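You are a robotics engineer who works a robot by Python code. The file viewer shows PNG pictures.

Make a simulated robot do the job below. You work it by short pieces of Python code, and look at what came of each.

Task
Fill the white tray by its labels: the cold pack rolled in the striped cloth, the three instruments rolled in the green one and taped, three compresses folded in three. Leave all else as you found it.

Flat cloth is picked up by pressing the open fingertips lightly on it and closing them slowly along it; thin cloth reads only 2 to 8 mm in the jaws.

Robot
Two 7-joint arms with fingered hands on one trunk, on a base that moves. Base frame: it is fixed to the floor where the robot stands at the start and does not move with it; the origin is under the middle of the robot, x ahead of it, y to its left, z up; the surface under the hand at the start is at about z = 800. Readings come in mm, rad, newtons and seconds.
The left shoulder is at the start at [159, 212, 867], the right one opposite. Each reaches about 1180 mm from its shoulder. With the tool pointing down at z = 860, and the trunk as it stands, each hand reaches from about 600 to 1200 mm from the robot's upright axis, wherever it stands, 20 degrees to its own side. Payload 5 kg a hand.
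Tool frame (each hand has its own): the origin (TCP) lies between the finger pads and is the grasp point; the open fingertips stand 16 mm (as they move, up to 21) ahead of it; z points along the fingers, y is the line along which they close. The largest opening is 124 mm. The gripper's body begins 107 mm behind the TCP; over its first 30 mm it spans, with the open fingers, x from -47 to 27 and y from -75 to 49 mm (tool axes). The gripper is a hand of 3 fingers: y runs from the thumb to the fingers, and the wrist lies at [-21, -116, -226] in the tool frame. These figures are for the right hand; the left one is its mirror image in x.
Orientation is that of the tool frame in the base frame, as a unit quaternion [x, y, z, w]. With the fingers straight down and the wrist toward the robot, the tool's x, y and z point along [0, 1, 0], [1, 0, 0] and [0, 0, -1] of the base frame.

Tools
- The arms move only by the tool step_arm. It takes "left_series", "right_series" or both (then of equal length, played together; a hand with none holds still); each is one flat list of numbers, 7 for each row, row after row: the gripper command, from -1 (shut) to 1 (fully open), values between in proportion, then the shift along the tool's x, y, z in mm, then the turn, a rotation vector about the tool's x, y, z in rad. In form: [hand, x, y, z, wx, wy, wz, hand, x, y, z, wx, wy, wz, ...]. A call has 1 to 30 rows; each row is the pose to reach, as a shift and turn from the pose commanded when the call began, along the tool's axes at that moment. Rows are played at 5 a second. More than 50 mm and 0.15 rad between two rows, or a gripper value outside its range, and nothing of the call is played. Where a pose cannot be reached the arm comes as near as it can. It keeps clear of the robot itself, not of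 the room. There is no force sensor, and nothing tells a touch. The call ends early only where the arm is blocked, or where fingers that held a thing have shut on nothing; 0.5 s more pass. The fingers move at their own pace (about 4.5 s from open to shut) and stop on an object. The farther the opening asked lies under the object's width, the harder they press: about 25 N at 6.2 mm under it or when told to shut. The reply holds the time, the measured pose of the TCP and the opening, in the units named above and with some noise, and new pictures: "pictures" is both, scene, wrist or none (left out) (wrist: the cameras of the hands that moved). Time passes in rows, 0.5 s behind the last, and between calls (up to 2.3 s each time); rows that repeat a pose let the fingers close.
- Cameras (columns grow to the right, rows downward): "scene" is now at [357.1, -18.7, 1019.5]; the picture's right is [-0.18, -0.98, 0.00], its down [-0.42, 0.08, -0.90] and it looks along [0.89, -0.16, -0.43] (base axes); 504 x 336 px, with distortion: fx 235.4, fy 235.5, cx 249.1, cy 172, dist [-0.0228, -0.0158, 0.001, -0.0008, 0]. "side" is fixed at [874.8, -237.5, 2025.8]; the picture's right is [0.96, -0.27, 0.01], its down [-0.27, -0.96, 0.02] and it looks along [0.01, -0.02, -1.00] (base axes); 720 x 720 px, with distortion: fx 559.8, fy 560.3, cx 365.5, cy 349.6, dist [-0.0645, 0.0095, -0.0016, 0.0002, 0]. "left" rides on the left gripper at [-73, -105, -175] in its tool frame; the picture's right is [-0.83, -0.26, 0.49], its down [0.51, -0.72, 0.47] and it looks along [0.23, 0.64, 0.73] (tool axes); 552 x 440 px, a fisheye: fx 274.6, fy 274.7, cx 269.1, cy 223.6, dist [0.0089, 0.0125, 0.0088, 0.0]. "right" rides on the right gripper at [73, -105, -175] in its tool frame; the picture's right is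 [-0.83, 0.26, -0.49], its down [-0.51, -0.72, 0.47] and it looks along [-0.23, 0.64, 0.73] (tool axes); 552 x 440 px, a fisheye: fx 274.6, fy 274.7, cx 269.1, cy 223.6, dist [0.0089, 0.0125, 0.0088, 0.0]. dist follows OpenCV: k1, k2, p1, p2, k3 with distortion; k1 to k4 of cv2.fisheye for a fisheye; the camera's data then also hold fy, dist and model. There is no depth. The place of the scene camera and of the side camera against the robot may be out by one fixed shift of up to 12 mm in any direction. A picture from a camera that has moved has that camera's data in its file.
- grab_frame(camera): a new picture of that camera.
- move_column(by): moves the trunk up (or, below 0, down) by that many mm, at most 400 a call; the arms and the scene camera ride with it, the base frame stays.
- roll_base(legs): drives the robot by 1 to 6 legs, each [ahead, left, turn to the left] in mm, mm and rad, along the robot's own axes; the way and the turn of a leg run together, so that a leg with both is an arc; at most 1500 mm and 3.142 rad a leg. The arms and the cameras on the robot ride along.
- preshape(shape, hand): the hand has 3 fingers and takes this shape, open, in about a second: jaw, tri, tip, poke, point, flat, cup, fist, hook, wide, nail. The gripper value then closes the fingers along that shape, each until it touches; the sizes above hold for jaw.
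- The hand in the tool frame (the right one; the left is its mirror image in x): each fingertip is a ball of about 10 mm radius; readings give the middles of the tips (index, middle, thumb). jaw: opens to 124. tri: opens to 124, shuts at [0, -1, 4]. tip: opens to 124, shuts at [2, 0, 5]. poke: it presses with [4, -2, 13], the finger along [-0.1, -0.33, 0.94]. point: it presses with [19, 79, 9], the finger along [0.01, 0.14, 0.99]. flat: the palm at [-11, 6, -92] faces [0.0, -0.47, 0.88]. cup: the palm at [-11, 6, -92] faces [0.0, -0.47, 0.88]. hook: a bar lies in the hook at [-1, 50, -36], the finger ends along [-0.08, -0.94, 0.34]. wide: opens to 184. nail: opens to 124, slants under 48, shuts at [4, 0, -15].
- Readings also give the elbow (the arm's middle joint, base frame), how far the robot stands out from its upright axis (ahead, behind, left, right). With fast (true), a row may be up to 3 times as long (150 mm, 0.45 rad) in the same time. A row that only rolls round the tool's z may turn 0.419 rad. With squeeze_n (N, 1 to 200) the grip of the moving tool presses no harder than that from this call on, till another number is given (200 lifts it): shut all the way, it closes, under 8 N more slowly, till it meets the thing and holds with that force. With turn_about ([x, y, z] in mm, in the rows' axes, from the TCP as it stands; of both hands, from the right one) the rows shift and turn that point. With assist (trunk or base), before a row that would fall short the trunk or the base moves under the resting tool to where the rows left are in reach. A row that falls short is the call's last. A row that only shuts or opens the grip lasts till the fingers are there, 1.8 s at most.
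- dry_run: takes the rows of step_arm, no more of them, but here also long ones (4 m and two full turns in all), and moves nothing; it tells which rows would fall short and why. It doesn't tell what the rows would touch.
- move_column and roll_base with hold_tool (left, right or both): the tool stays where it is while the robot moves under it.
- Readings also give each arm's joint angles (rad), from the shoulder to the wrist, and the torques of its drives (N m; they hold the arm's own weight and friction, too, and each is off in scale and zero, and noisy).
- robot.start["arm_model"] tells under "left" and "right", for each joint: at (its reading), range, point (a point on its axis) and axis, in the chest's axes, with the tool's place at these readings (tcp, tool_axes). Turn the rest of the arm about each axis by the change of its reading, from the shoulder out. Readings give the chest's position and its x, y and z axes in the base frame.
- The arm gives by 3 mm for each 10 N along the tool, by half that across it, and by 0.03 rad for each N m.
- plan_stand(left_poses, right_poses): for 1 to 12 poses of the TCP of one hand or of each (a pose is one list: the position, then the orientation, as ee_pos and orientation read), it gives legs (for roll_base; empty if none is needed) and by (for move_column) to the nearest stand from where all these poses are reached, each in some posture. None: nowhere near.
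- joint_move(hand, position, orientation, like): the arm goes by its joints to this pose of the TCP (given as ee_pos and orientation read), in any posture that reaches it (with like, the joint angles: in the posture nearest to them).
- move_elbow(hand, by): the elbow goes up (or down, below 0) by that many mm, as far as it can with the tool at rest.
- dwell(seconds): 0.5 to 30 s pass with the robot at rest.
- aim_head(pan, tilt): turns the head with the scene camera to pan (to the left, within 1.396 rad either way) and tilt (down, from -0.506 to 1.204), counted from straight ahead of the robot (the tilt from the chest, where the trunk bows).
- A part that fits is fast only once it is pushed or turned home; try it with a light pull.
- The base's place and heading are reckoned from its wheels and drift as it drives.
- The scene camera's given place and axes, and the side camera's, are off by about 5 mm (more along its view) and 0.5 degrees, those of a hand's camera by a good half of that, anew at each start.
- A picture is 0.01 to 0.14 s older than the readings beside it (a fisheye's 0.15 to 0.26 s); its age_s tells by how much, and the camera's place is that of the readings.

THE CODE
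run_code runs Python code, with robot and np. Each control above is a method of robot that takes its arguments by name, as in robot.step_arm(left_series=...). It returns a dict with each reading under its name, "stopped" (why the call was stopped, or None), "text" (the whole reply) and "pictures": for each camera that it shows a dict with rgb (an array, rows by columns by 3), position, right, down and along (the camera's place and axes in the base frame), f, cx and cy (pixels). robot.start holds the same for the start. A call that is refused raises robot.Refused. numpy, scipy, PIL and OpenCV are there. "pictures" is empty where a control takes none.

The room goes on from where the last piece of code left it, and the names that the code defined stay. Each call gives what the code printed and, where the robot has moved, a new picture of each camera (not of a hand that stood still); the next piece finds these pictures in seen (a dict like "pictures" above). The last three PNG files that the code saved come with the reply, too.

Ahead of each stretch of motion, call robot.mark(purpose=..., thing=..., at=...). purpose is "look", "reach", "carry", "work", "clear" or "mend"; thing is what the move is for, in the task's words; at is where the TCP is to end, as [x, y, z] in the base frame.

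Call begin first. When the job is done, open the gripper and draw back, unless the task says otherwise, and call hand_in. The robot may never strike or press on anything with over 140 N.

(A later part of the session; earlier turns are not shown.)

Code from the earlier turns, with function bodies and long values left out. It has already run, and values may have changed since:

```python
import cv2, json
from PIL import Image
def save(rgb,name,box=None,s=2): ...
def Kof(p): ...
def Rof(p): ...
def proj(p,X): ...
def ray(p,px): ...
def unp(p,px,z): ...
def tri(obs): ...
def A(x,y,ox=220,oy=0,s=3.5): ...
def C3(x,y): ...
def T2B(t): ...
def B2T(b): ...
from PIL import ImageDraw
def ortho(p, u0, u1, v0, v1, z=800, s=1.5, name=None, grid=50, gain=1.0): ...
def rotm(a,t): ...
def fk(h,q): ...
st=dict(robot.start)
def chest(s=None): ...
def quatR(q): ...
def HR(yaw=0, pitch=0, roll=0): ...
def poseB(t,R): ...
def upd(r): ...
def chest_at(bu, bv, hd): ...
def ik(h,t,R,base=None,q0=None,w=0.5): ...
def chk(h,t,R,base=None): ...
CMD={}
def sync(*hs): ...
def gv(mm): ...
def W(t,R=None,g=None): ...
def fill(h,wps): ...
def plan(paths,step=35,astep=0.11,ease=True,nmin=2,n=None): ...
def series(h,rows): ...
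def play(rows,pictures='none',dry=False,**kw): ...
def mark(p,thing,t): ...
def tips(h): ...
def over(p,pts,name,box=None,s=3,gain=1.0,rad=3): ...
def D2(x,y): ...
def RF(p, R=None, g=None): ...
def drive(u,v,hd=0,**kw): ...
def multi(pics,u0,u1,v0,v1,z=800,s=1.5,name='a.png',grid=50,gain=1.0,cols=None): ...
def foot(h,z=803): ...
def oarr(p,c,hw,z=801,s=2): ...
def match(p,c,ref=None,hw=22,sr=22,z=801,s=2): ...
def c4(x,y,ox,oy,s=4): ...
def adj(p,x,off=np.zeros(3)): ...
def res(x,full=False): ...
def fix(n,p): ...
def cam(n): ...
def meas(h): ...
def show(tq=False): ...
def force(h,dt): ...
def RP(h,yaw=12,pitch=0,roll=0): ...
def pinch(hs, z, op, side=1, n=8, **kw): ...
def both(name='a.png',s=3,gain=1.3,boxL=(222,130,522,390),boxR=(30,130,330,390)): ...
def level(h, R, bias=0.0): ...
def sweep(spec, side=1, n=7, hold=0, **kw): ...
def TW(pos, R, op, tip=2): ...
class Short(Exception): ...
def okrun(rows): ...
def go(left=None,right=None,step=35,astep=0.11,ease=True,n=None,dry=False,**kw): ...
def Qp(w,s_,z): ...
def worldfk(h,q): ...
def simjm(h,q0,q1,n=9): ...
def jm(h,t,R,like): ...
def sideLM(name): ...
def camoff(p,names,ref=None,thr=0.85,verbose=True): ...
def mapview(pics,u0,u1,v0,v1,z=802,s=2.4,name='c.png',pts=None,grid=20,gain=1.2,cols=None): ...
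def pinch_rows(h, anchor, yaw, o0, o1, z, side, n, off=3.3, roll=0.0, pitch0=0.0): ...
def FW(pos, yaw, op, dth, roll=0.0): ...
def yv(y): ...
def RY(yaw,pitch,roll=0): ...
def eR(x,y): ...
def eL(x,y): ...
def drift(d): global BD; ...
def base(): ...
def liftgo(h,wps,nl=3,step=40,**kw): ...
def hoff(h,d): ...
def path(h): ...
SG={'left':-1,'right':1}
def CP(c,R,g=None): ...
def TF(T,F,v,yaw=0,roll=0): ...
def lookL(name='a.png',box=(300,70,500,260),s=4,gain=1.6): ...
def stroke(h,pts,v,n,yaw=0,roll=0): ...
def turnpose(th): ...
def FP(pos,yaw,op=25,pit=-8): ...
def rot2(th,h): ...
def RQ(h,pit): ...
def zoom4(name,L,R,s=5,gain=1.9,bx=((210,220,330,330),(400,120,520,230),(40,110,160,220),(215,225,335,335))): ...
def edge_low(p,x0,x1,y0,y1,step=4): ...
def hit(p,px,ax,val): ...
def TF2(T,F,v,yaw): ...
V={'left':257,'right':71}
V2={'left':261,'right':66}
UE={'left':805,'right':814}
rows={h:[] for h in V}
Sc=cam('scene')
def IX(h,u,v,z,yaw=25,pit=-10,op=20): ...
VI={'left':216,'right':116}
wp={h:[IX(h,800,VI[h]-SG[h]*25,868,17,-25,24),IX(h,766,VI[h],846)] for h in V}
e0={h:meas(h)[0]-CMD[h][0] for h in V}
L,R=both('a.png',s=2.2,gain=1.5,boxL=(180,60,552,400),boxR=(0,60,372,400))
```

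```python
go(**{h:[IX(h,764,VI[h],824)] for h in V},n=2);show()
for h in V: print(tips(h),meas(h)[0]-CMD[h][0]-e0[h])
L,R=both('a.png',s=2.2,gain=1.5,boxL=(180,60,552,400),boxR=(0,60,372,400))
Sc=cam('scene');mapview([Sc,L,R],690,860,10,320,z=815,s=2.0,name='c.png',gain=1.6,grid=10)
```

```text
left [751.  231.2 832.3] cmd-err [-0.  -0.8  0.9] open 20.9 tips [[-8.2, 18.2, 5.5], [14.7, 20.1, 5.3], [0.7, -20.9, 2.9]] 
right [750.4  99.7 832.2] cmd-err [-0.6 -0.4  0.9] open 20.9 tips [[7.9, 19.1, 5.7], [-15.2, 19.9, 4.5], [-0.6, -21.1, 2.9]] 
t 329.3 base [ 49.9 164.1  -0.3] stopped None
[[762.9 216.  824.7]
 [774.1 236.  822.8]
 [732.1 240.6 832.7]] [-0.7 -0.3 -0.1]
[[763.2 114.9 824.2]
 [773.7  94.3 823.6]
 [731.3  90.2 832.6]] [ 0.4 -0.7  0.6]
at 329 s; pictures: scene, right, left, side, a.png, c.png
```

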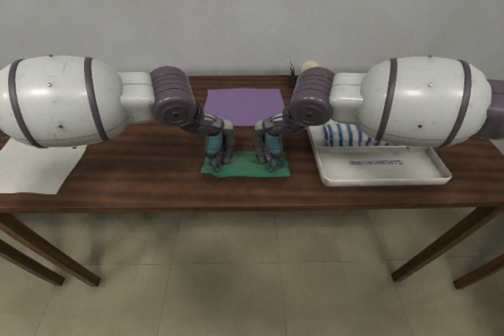

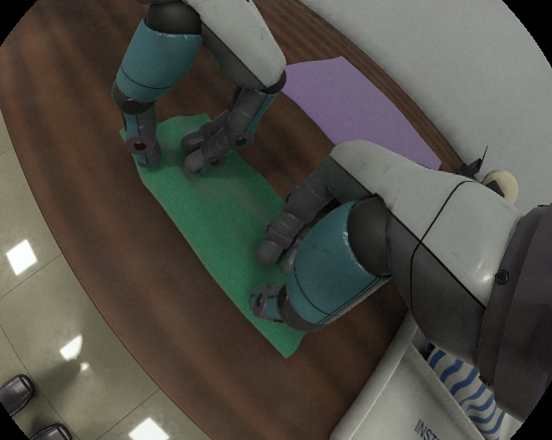

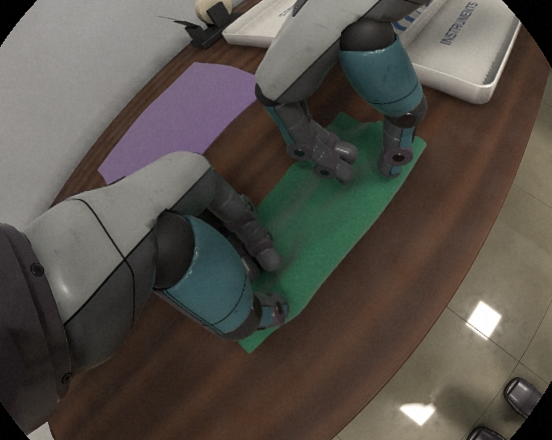

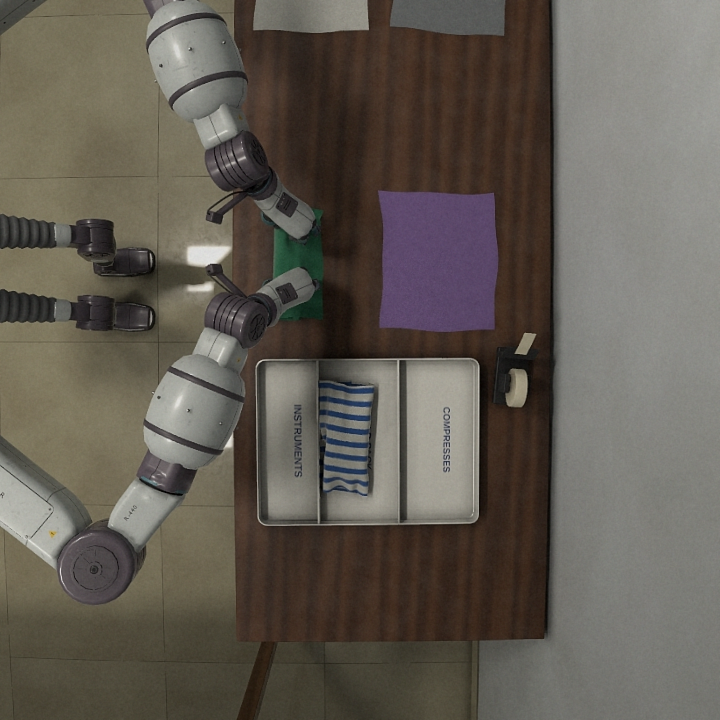

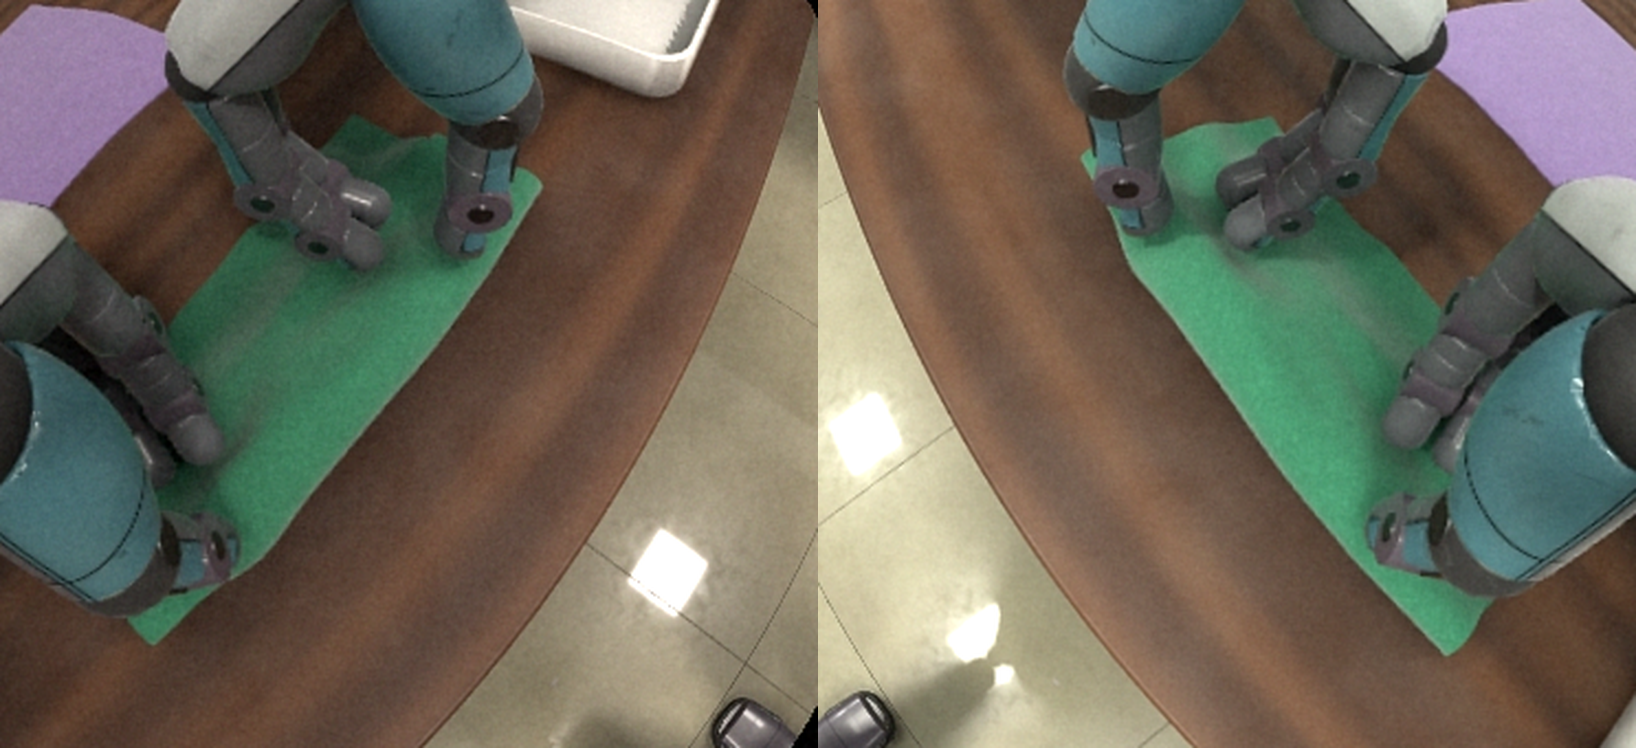

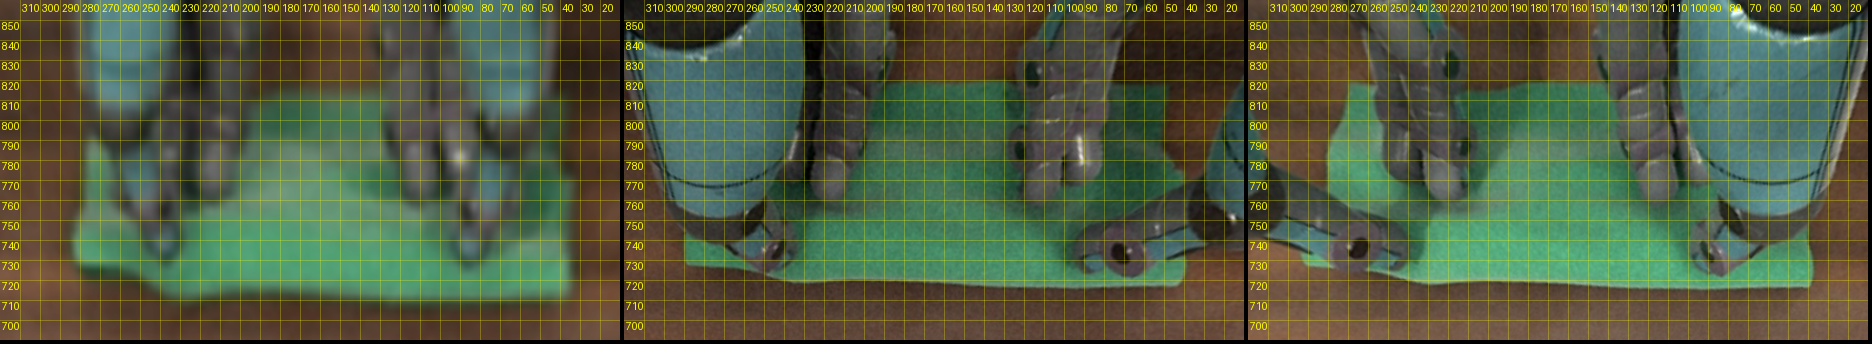

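```python
pts=[(760,825),(755,827),(749,829),(742,830.5),(735,831),(728,831),(721,831),(717,831)]
rows={h:[IX(h,u,VI[h],z) for u,z in pts] for h in V};print(okrun(rows));play(rows);show()
for h in V: print(tips(h),meas(h)[0]-CMD[h][0]-e0[h])
L,R=both('a.png',s=2.2,gain=1.5,boxL=(180,60,552,400),boxR=(0,60,372,400))
Sc=cam('scene');mapview([Sc,L,cam('side')],640,860,10,320,z=815,s=2.0,name='c.png',gain=1.6,grid=10)
```

```text
(True, 'every row is in reach')
left [704.  231.2 839.1] cmd-err [-0.  -0.7  0.7] open 20.9 tips [[-8.2, 18.2, 5.5], [14.7, 20.1, 5.3], [0.7, -20.9, 2.9]] 
right [703.4 100.2 838.7] cmd-err [-0.6  0.1  0.4] open 21.7 tips [[8.5, 20.5, 4.5], [-15.2, 19.9, 4.5], [-0.6, -21.1, 2.9]] 
t 331.4 base [ 49.9 164.1  -0.3] stopped None
[[715.8 216.1 831.5]
 [727.1 236.  829.6]
 [685.1 240.7 839.5]] [-0.7 -0.3 -0.3]
[[717.5 116.5 831.8]
 [726.8  94.8 830.2]
 [684.3  90.7 839.1]] [ 0.5 -0.3  0.1]
at 331 s; pictures: scene, right, left, side, a.png, c.png
```

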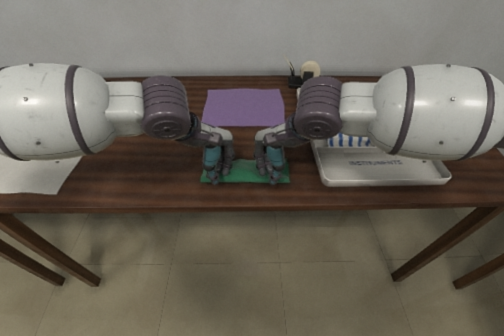

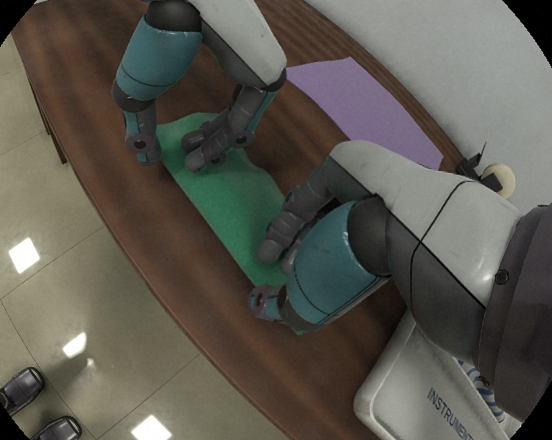

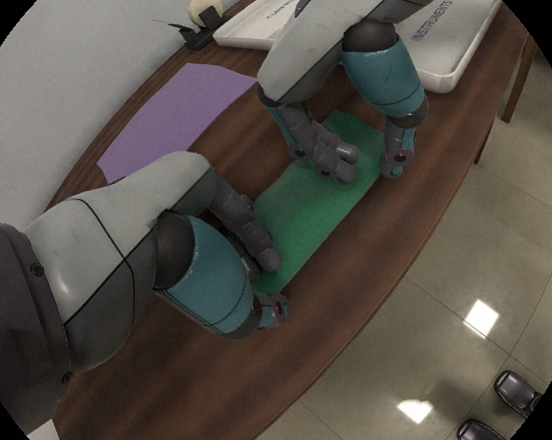

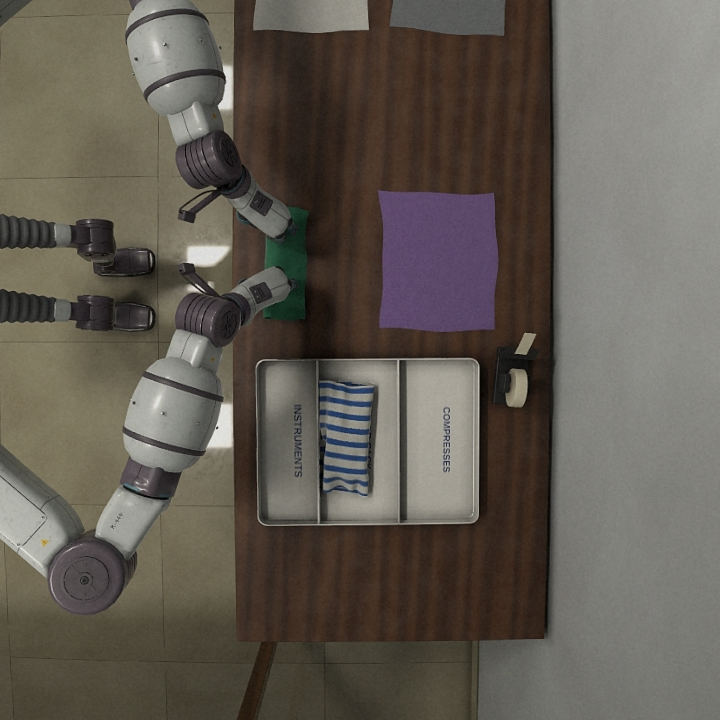

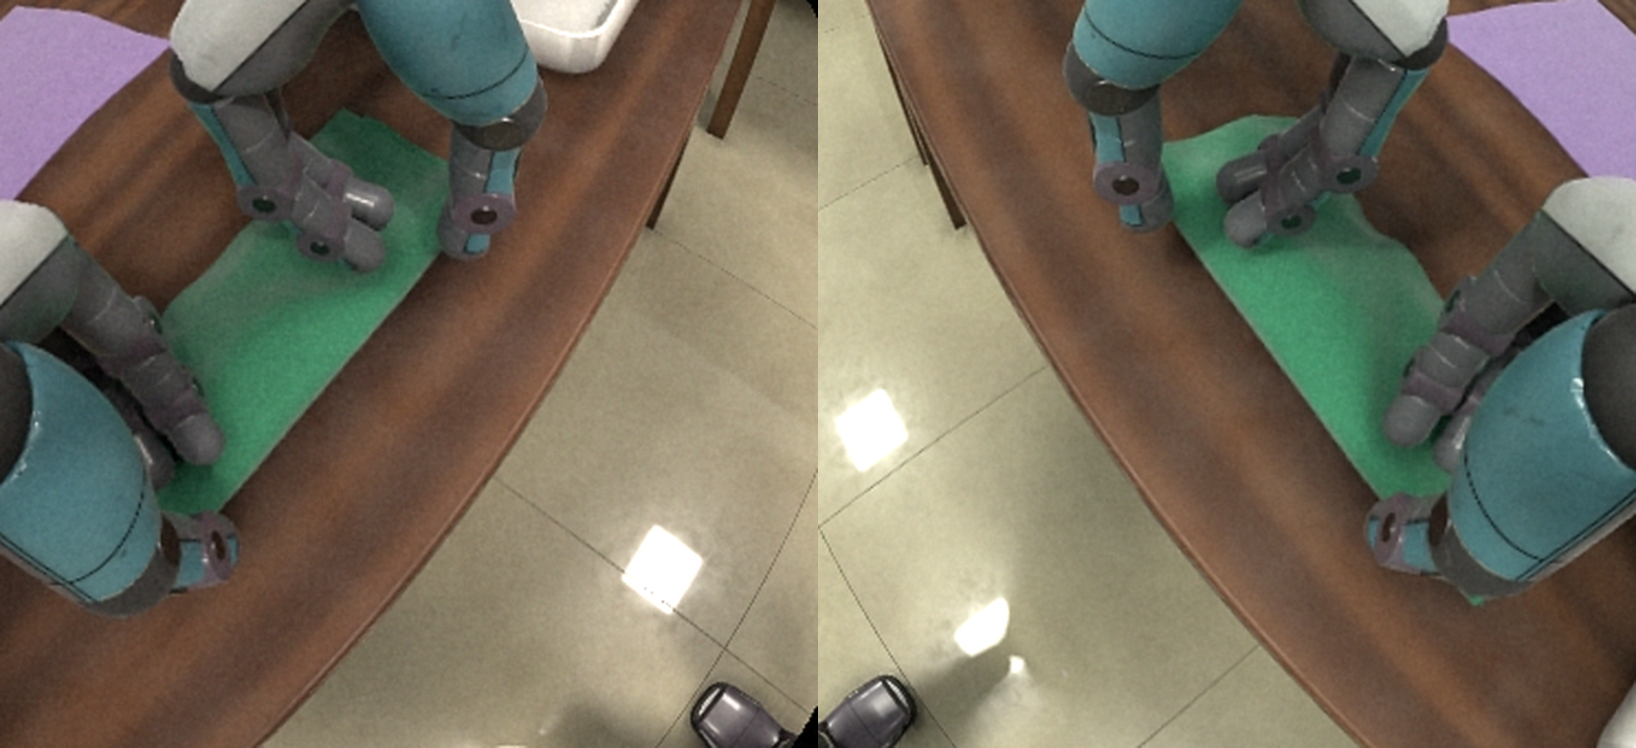

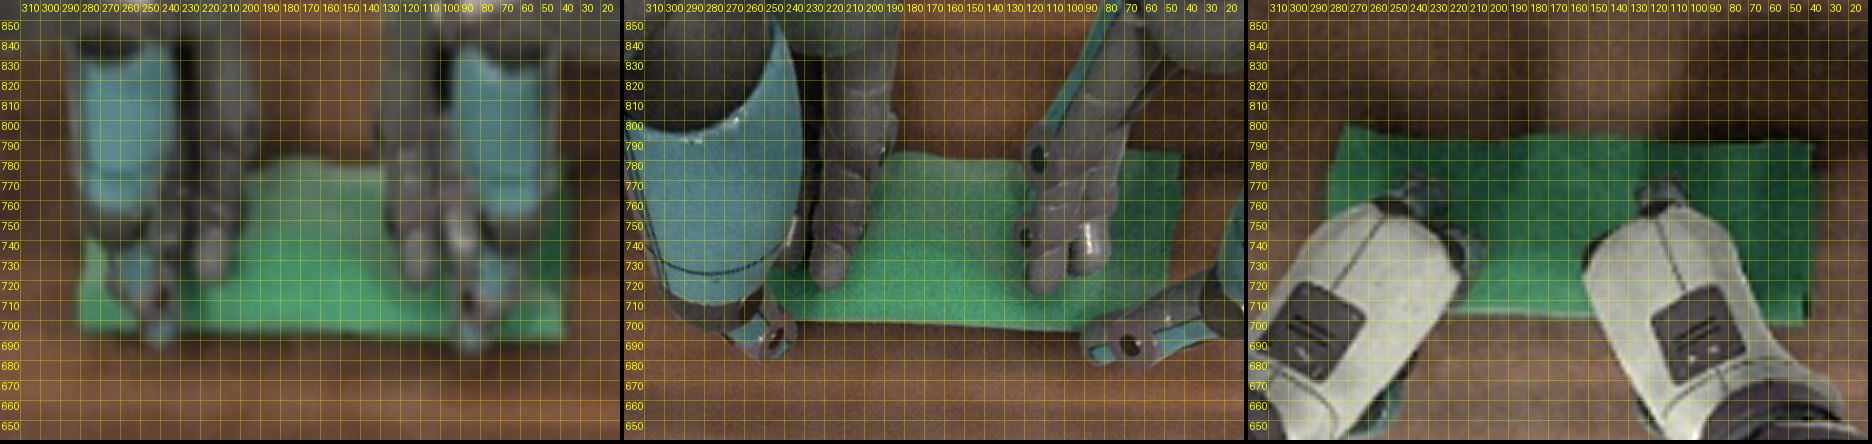

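```python
pts=[(712,830.5),(705,830),(698,829),(694,828.5),(694,836),(703,845),(720,847),(734,843),(738,834)]
rows={h:[IX(h,u+(0 if h=='right' else -1),VI[h],z) for u,z in pts] for h in V};print(okrun(rows));play(rows);show()
for h in V: print(tips(h),meas(h)[0]-CMD[h][0]-e0[h])
L,R=both('a.png',s=2.2,gain=1.5,boxL=(180,60,552,400),boxR=(0,60,372,400))
Sc=cam('scene');mapview([Sc,L,cam('side')],640,860,10,320,z=815,s=2.0,name='c.png',gain=1.6,grid=10)
```

```text
(True, 'every row is in reach')
left [724.5 231.7 842.2] cmd-err [ 0.5 -0.2  0.8] open 20.9 tips [[-8.2, 18.2, 5.5], [14.7, 20.1, 5.3], [0.7, -20.9, 2.9]] 
right [723.9  99.9 841.8] cmd-err [-1.1 -0.1  0.5] open 21.7 tips [[8.5, 20.5, 4.5], [-15.2, 19.9, 4.5], [-0.6, -21.1, 2.9]] 
t 333.8 base [ 49.8 164.1  -0.3] stopped None
[[736.4 216.6 834.6]
 [747.6 236.5 832.7]
 [705.6 241.2 842.6]] [-0.2  0.2 -0.2]
[[737.9 116.3 834.8]
 [747.3  94.6 833.2]
 [704.9  90.4 842.2]] [ 0.  -0.5  0.2]
at 334 s; pictures: scene, right, left, side, a.png, c.png
```

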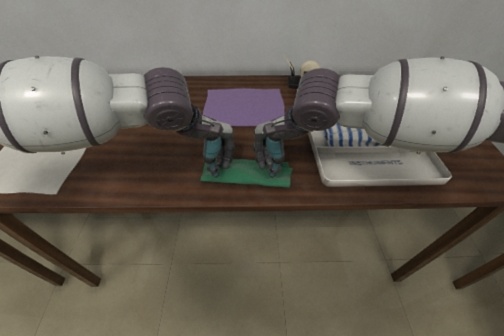

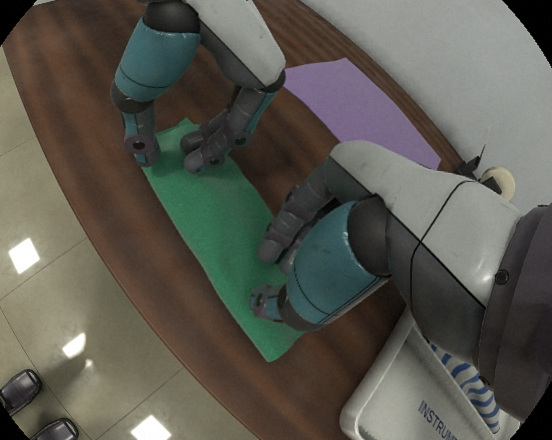

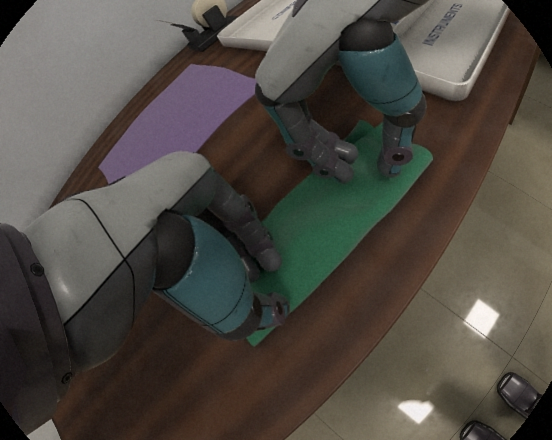

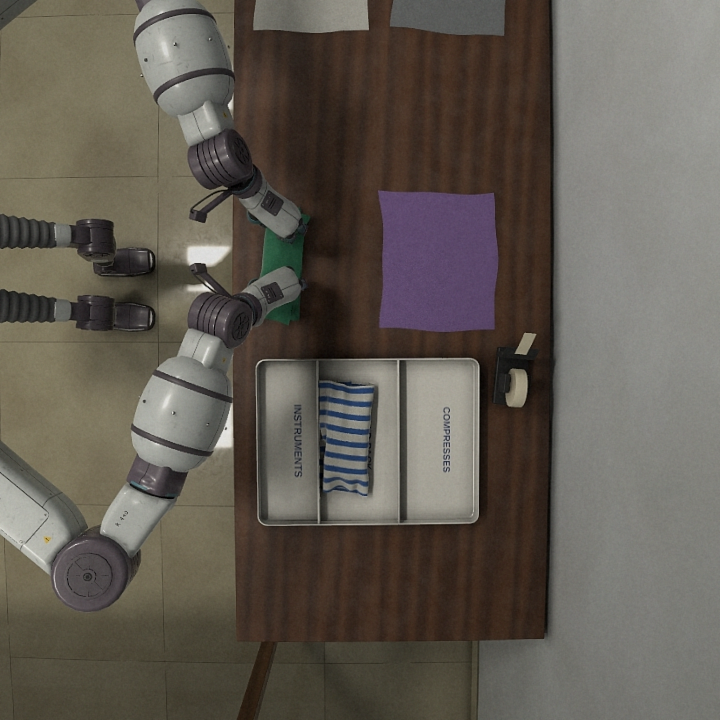

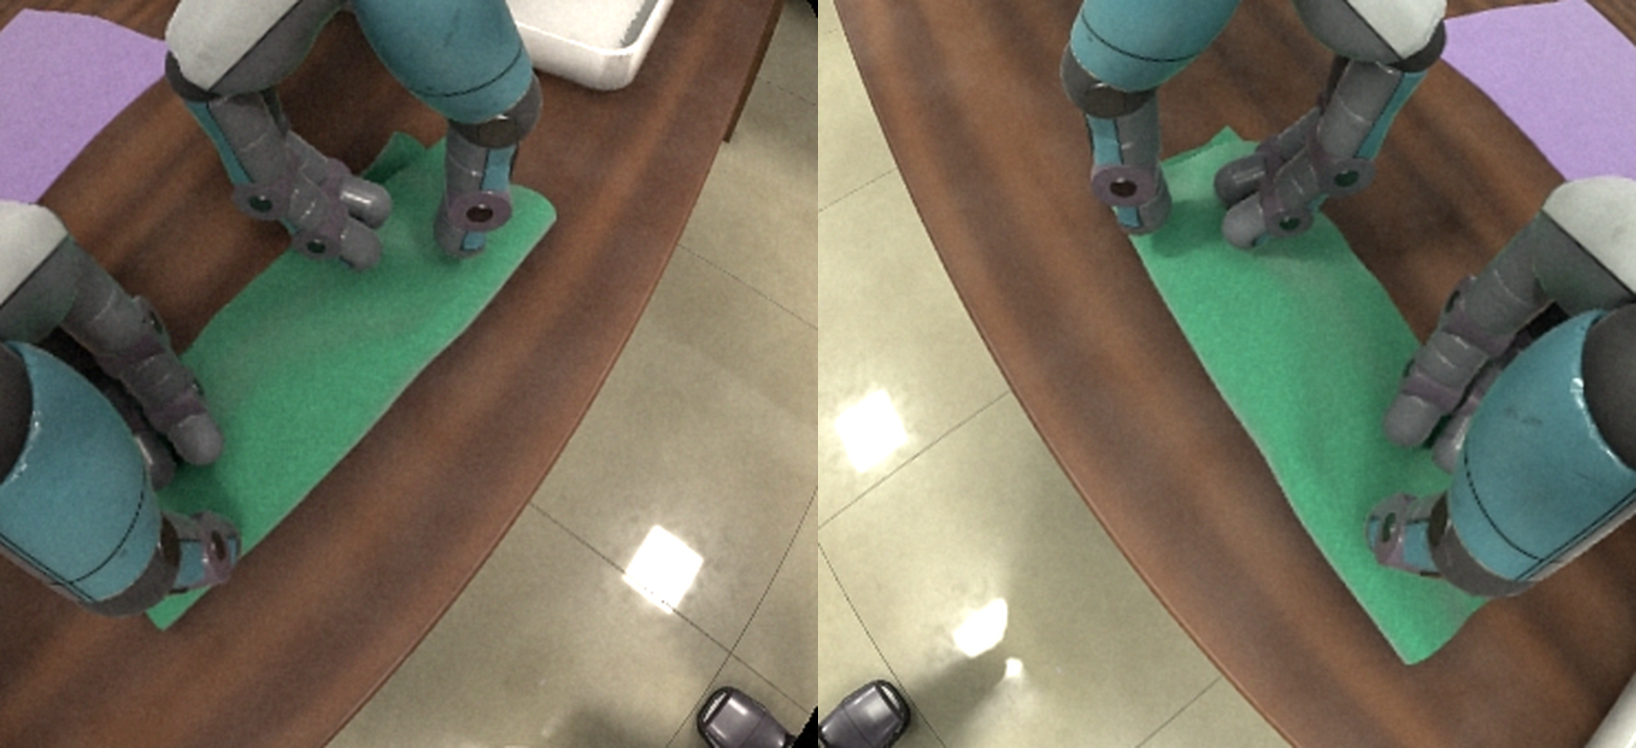

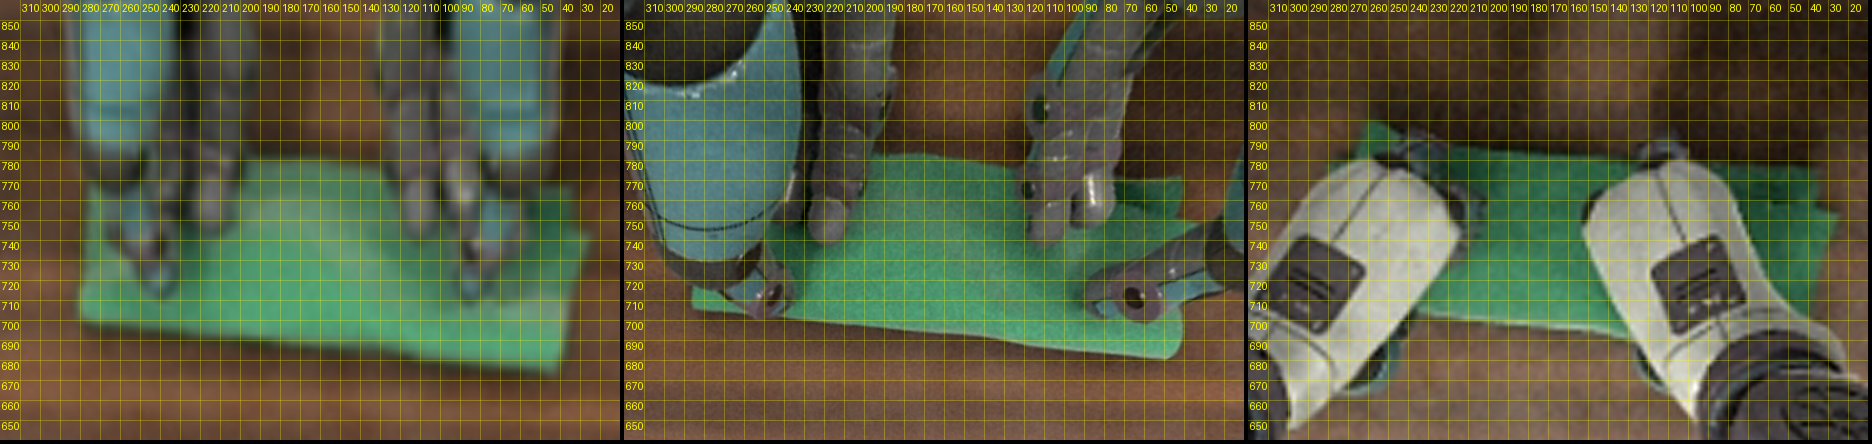

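```python
def avg(n,N=16):
    p=cam(n);a=p['rgb'].astype(float);m=a.mean()
    for i in range(N-1):
        b=robot.grab_frame(camera=n)['pictures'][n]['rgb'].astype(float);a+=b
    q=dict(p);q['rgb']=a/N;return q
t0=st['t'];La=avg('left',12);Ra=avg('right',12)
def enh(p,box,s=4):
    a=p['rgb'][box[1]:box[3],box[0]:box[2]];g=a[...,1];lo,hi=np.percentile(g,3),np.percentile(g,99.5)
    return Image.fromarray(np.clip((a-lo*.6)/(hi-lo*.6)*255,0,255).astype(np.uint8)).resize((a.shape[1]*s,a.shape[0]*s),Image.LANCZOS)
A=enh(La,(235,105,445,360));B=enh(Ra,(120,105,330,370));O_=Image.new('RGB',(A.width+B.width,B.height));O_.paste(A,(0,0));O_.paste(B,(A.width,0));O_=O_.resize((O_.width*9//10,O_.height*9//10));O_.save('a.png')
print(robot.grab_frame(camera='side')['t'] if 't' in robot.grab_frame(camera='side') else '',t0)
```

```text
333.8
at 334 s; pictures: a.png
```

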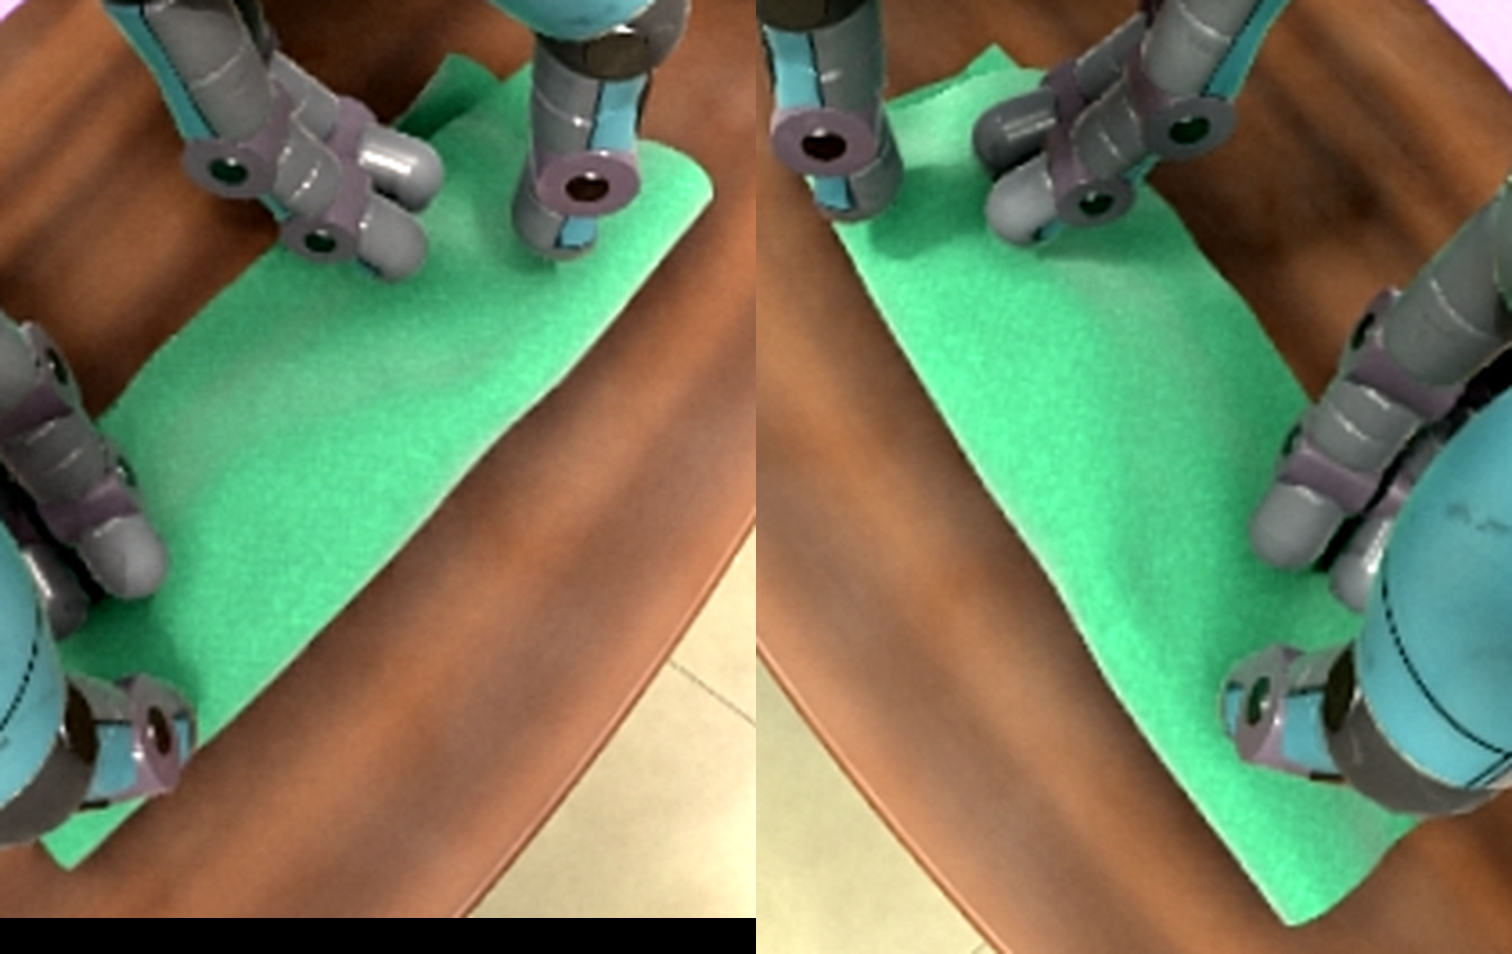

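```python
import matplotlib
```

```text
Traceback (most recent call last):
  File "code124", line 1, in <module>
    import matplotlib
ModuleNotFoundError: No module named 'matplotlib'
at 334 s; pictures: none, as the robot has not moved
```

```python
def warpz(p,g,u0,u1,v0,v1,z,s,d=(0,0)):
    Wd=int((v1-v0)*s);H=int((u1-u0)*s);vv,uu=np.meshgrid(v1-(np.arange(Wd)+.5)/s,u1-(np.arange(H)+.5)/s)
    X=T2B(np.stack([uu.ravel()+d[0],vv.ravel()+d[1],np.full(uu.size,z)],1));px=proj(p,X).astype(np.float32).reshape(H,Wd,2)
    return cv2.remap(g,px[...,0],px[...,1],cv2.INTER_CUBIC)
def hp(p,s1=0.6,s2=2.5,ch=None):
    g=np.log(p['rgb'].astype(np.float32).sum(2)+10);f=cv2.GaussianBlur(g,(0,0),s1)-cv2.GaussianBlur(g,(0,0),s2);return np.clip(f,-.04,.04).astype(np.float32)
def ncc(a,b,sg):
    B=lambda x:cv2.GaussianBlur(x,(0,0),sg);return B(a*b)/np.sqrt(B(a*a)*B(b*b)+1e-14)
ga,gb=hp(La),hp(Ra);print(B2T(La['position']),B2T(Ra['position']))
for (u0,u1,v0,v1) in[(635,680,120,220),(800,860,140,190)]:
    a=warpz(La,ga,u0,u1,v0,v1,799,2);b=warpz(Ra,gb,u0-8,u1+8,v0-8,v1+8,799,2)
    m=cv2.matchTemplate(b,a,cv2.TM_CCOEFF_NORMED);i,j=np.unravel_index(m.argmax(),m.shape);print(m.max(),8-i/2,8-j/2)
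# cloth: best (du, z) per patch
for uc in(712,730,748,766):
  for vc in(135,165,195):
    best=(-1,)
    for z in np.arange(795,845,1.5):
        a=warpz(La,ga,uc-9,uc+9,vc-12,vc+12,z,2);b=warpz(Ra,gb,uc-15,uc+15,vc-12,vc+12,z,2)
        m=cv2.matchTemplate(b,a,cv2.TM_CCOEFF_NORMED)[:,0];i=m.argmax()
        if m[i]>best[0]: best=(round(float(m[i]),2),z,6-i/2)
    print(uc,vc,best,end='   ')
  print()
```

```text
[ 631.4  208.6 1040. ] [ 629.2  122.1 1036.3]
0.5710902 -1.0 0.5
0.3453414 0.0 1.5
712 135 (0.55, np.float64(820.5), np.float64(-0.5))   712 165 (0.69, np.float64(823.5), np.float64(-0.5))   712 195 (0.73, np.float64(820.5), np.float64(-0.5))   
730 135 (0.6, np.float64(817.5), np.float64(0.0))   730 165 (0.54, np.float64(825.0), np.float64(-0.5))   730 195 (0.55, np.float64(825.0), np.float64(-0.5))   
748 135 (0.46, np.float64(844.5), np.float64(0.5))   748 165 (0.49, np.float64(819.0), np.float64(0.0))   748 195 (0.32, np.float64(816.0), np.float64(5.5))   
766 135 (0.46, np.float64(832.5), np.float64(1.5))   766 165 (0.8, np.float64(832.5), np.float64(0.5))   766 195 (0.48, np.float64(831.0), np.float64(1.0))
at 334 s; pictures: none, as the robot has not moved
```

```python
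def hmap(A,B,u0,u1,v0,v1,name,z0=797,z1=845,dz=1.0,s=1.5,d=(-0.3,0.7),sg=4.5,S_=4,rows=()):
    ga,gb=hp(A),hp(B);zs=np.arange(z0,z1,dz)
    C=np.array([ncc(warpz(A,ga,u0,u1,v0,v1,z,s),warpz(B,gb,u0,u1,v0,v1,z,s,d),sg*s) for z in zs])
    Z=zs[C.argmax(0)];Q=C.max(0)
    im=cv2.applyColorMap(np.clip((Z-z0)/(z1-z0)*255,0,255).astype(np.uint8),cv2.COLORMAP_TURBO)[...,::-1].copy();im[Q<0.42]=0
    k=S_/s;I=Image.fromarray(im).resize((int(im.shape[1]*k),int(im.shape[0]*k)),Image.NEAREST);D=ImageDraw.Draw(I,'RGBA')
    for u in np.arange(np.ceil(u0/10)*10,u1,10):
        D.line([(0,(u1-u)*S_),(I.width,(u1-u)*S_)],fill=(255,255,255,50));D.text((2,(u1-u)*S_),str(int(u)))
    for v in np.arange(np.ceil(v0/20)*20,v1,20):
        D.line([((v1-v)*S_,0),((v1-v)*S_,I.height)],fill=(255,255,255,50));D.text(((v1-v)*S_+2,2),str(int(v)))
    I.save(name)
    us=np.arange(u0+5,u1-2,5);print('u  ',' '.join('%3d'%u for u in us))
    for v in rows:
        print('%3d'%v,' '.join(('%3d'%(Z[int((u1-u)*s),int((v1-v)*s)]-799) if Q[int((u1-u)*s),int((v1-v)*s)]>.4 else '  .') for u in us))
    return Z,Q
Z,Q=hmap(La,Ra,670,810,40,290,'c.png',rows=(230,210,195,180,165,150,135,120,100))
```

```text
u   675 680 685 690 695 700 705 710 715 720 725 730 735 740 745 750 755 760 765 770 775 780 785 790 795 800 805
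230   7  -2  22  22  18  14  14  15  16  16  19  33  34   .   .   .   .   .   .   .   .   .   .   .   .   .   .
210  -2  -2  34  24  17  15  16  17  19  21  22  35  35  43   .   .   .   .   .   .  28   .   .   .   .   .   .
195   6  45  30  26  14  14  16  19  20  22  23  24  25  26  25   .   .   .   7   7   .  16   7   2   .   .   .
180  -1  45  26  21  15  15  -2  20  22  24  25  25  25  25  23  21  45  45  44  31  27  22  16   7   3   0   0
165  -1  45  30  19  18  18  20  22  24  24  25  25  24  23  21  20  45  45  45  31  22  14  13   9   3  -2  15
150   0  29  26  18  18  19  -2  23  23  23  22  21  19  19  18  17  16  37  29  26  13  12  10   4  -1  -2  -2
135  -1  21  16  16  18  20  21  20  19  19  18  17  17  17  44  45   .   .   .   .  12   9  21   .   .   .   .
120  25  15  13  15  17  18  18  17  16  16  15  16  32  32   .   .   .   .   .   .   .   .   .   .   .   .   .
100  25  22  14  14  15  -2   .   .   .   .   .   .  21  19  36   .   .   .   .   .   .   .   .   .   .   .  32
at 334 s; pictures: c.png
```

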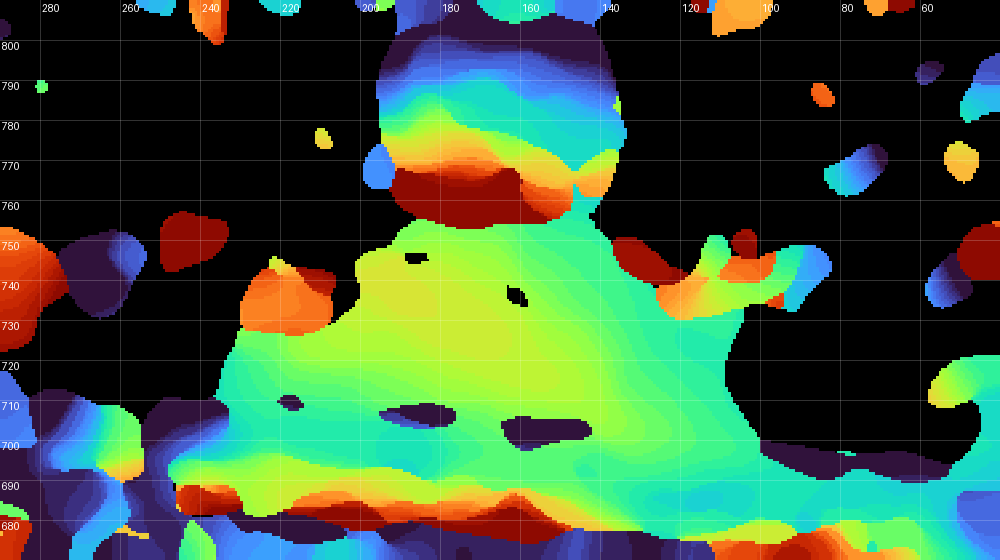

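```python
mark('mend','green cloth: outer layer slack',[735,100,836])
UA={'left':707,'right':695};UB={'left':742,'right':750}
rows={h:[] for h in V}
for h in V:
    a,b=UA[h],UB[h]
    for u,z in[(730,840),(a+12,840),(a+2,835),(a,827),(a+1,824)]: rows[h].append(IX(h,u,VI[h],z))
    for f in(.12,.27,.43,.59,.75,.9,1): rows[h].append(IX(h,a+(b-a)*f,VI[h],824+2.5*np.clip((f-.4)/.3,0,1)))
print(okrun(rows));play(rows);show()
for h in V: print(tips(h),meas(h)[0]-CMD[h][0]-e0[h])
L,R=both('a.png',s=2.2,gain=1.5,boxL=(180,60,552,400),boxR=(0,60,372,400))
Sc=cam('scene');mapview([Sc,L,cam('side')],640,860,10,320,z=805,s=2.0,name='c.png',gain=1.6,grid=10)
```

```text
(True, 'every row is in reach')
left [729.1 231.8 835. ] cmd-err [ 0.1 -0.2  1.1] open 20.9 tips [[-8.2, 18.2, 5.5], [15.1, 17.9, 5.5], [0.7, -20.9, 2.9]] 
right [735.8 100.3 834.3] cmd-err [-1.2  0.2  0.5] open 21.3 tips [[7.9, 18.7, 4.9], [-14.9, 19.6, 3.4], [-0.6, -21.1, 2.9]] 
t 336.7 base [ 49.8 164.1  -0.3] stopped None
[[741.  216.6 827.4]
 [750.5 237.9 825.7]
 [710.3 241.2 835.4]] [-0.6  0.2  0.1]
[[748.3 115.4 827.2]
 [758.9  95.1 826.9]
 [716.7  90.8 834.7]] [-0.2 -0.1  0.2]
at 337 s; pictures: scene, right, left, side, a.png, c.png
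```

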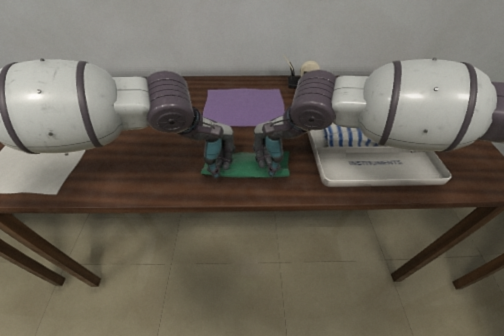

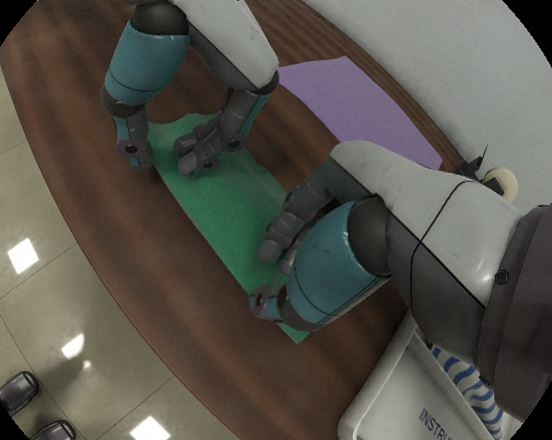

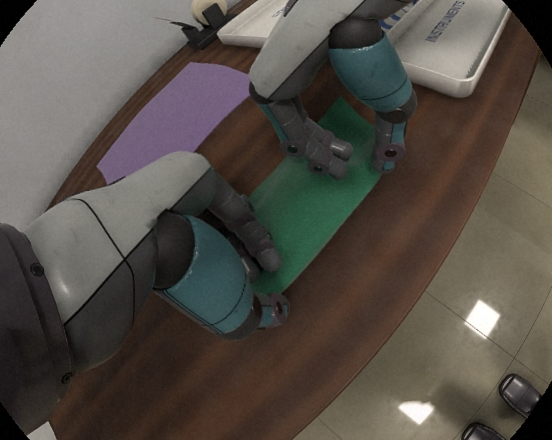

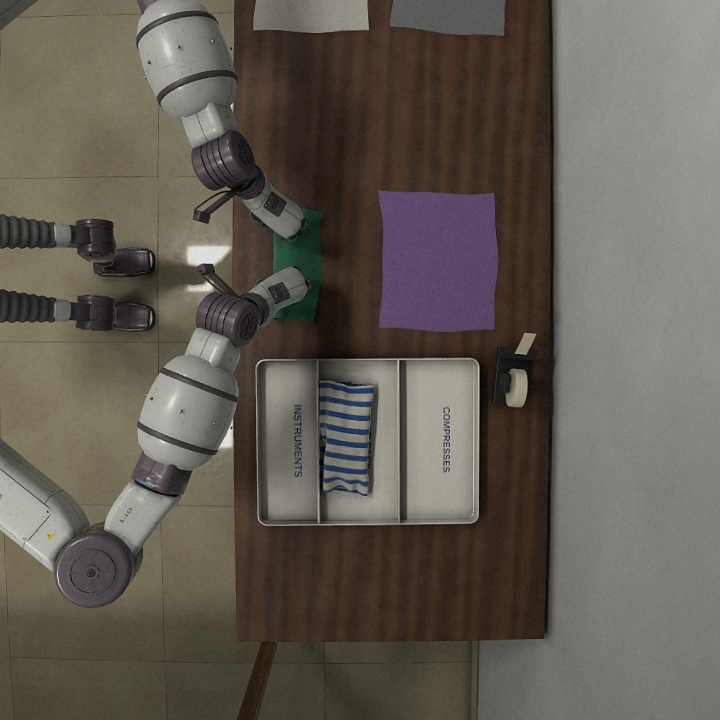

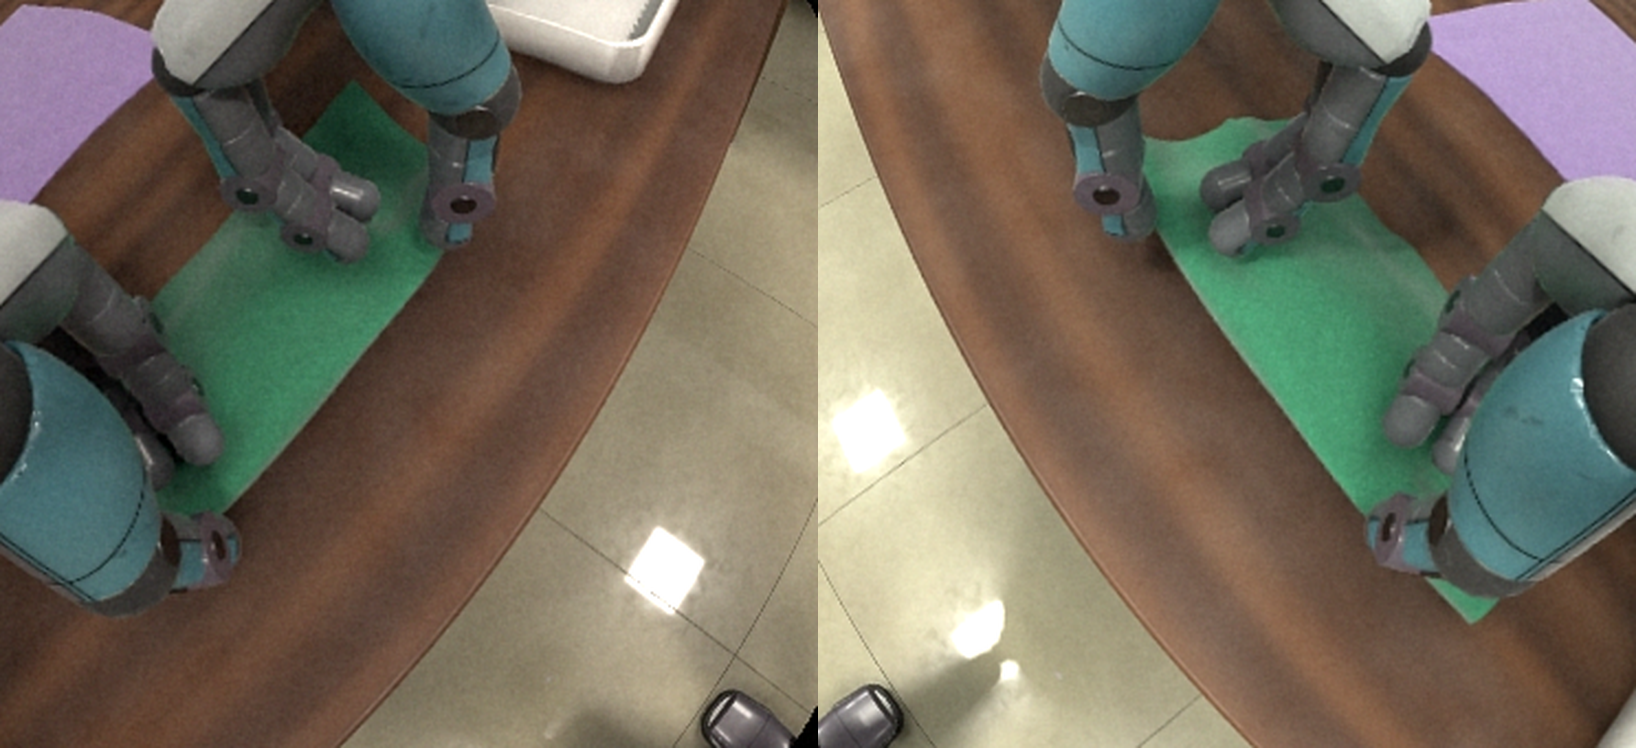

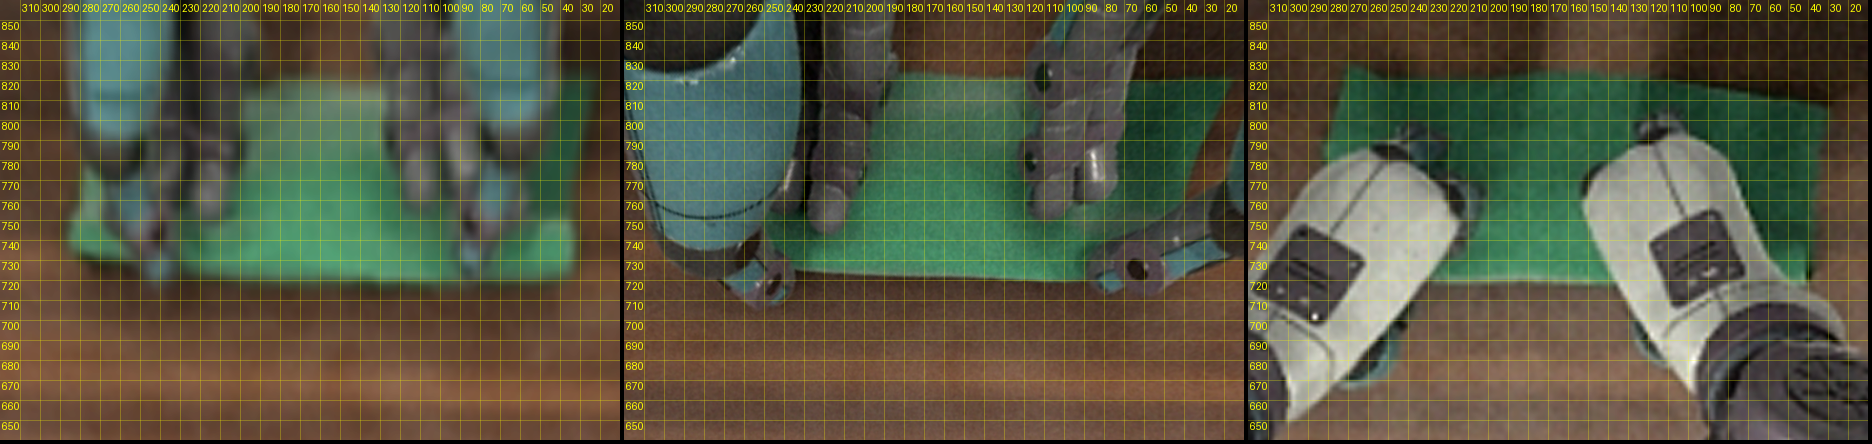

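```python
La=avg('left',12);Ra=avg('right',12)
Z,Q=hmap(La,Ra,700,840,40,290,'c.png',z1=832,sg=3.5,rows=(195,185,175,165,155,145,135))
A=enh(La,(235,90,445,360));B=enh(Ra,(120,90,330,360));O_=Image.new('RGB',(A.width+B.width,B.height));O_.paste(A,(0,0));O_.paste(B,(A.width,0));O_=O_.resize((O_.width*8//10,O_.height*8//10));O_.save('a.png')
```

```text
u   705 710 715 720 725 730 735 740 745 750 755 760 765 770 775 780 785 790 795 800 805 810 815 820 825 830 835
195  -2  26   2  -2  -2  -2  20  19  23  21   .   .  14  14   .   .   .   .   .   .   .   .  32  31  27  23  18
185  -1  23  12  -2  -2  -2  -2  21  22  23  23   .   .  22  21  32  32  31  22  18  14  -2   .   .   .   .   5
175  31  21   7  -2  -2  -2  20  20  21  22  23  -1   .   .   .   .  32  26  21  13   8  -2  19   5   2   3   0
165  32  26  13  -2  -2  -2  18  19  20  21  22  23  23   .   .   .  32  28  22  16  11   7  -1   4  -2  -2  -2
155  32  24  10  -2  -2  -2  17  17  17  18  20   .   .  23   .   .  28  30  24  18  12   8   1  -2  -2  -2  23
145  30  22   2  -2  -2  -2  15  15  17  18  19  22  22  22   .   .  19  32  28  17  12   3  -2  22  32  28  21
135   3  20   1  -2  -2  -1  12  13  14  14  18  17   .   1  -1   .   .   .   .   .   .   .   .   .   .   .   .
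at 337 s; pictures: c.png, a.png
```

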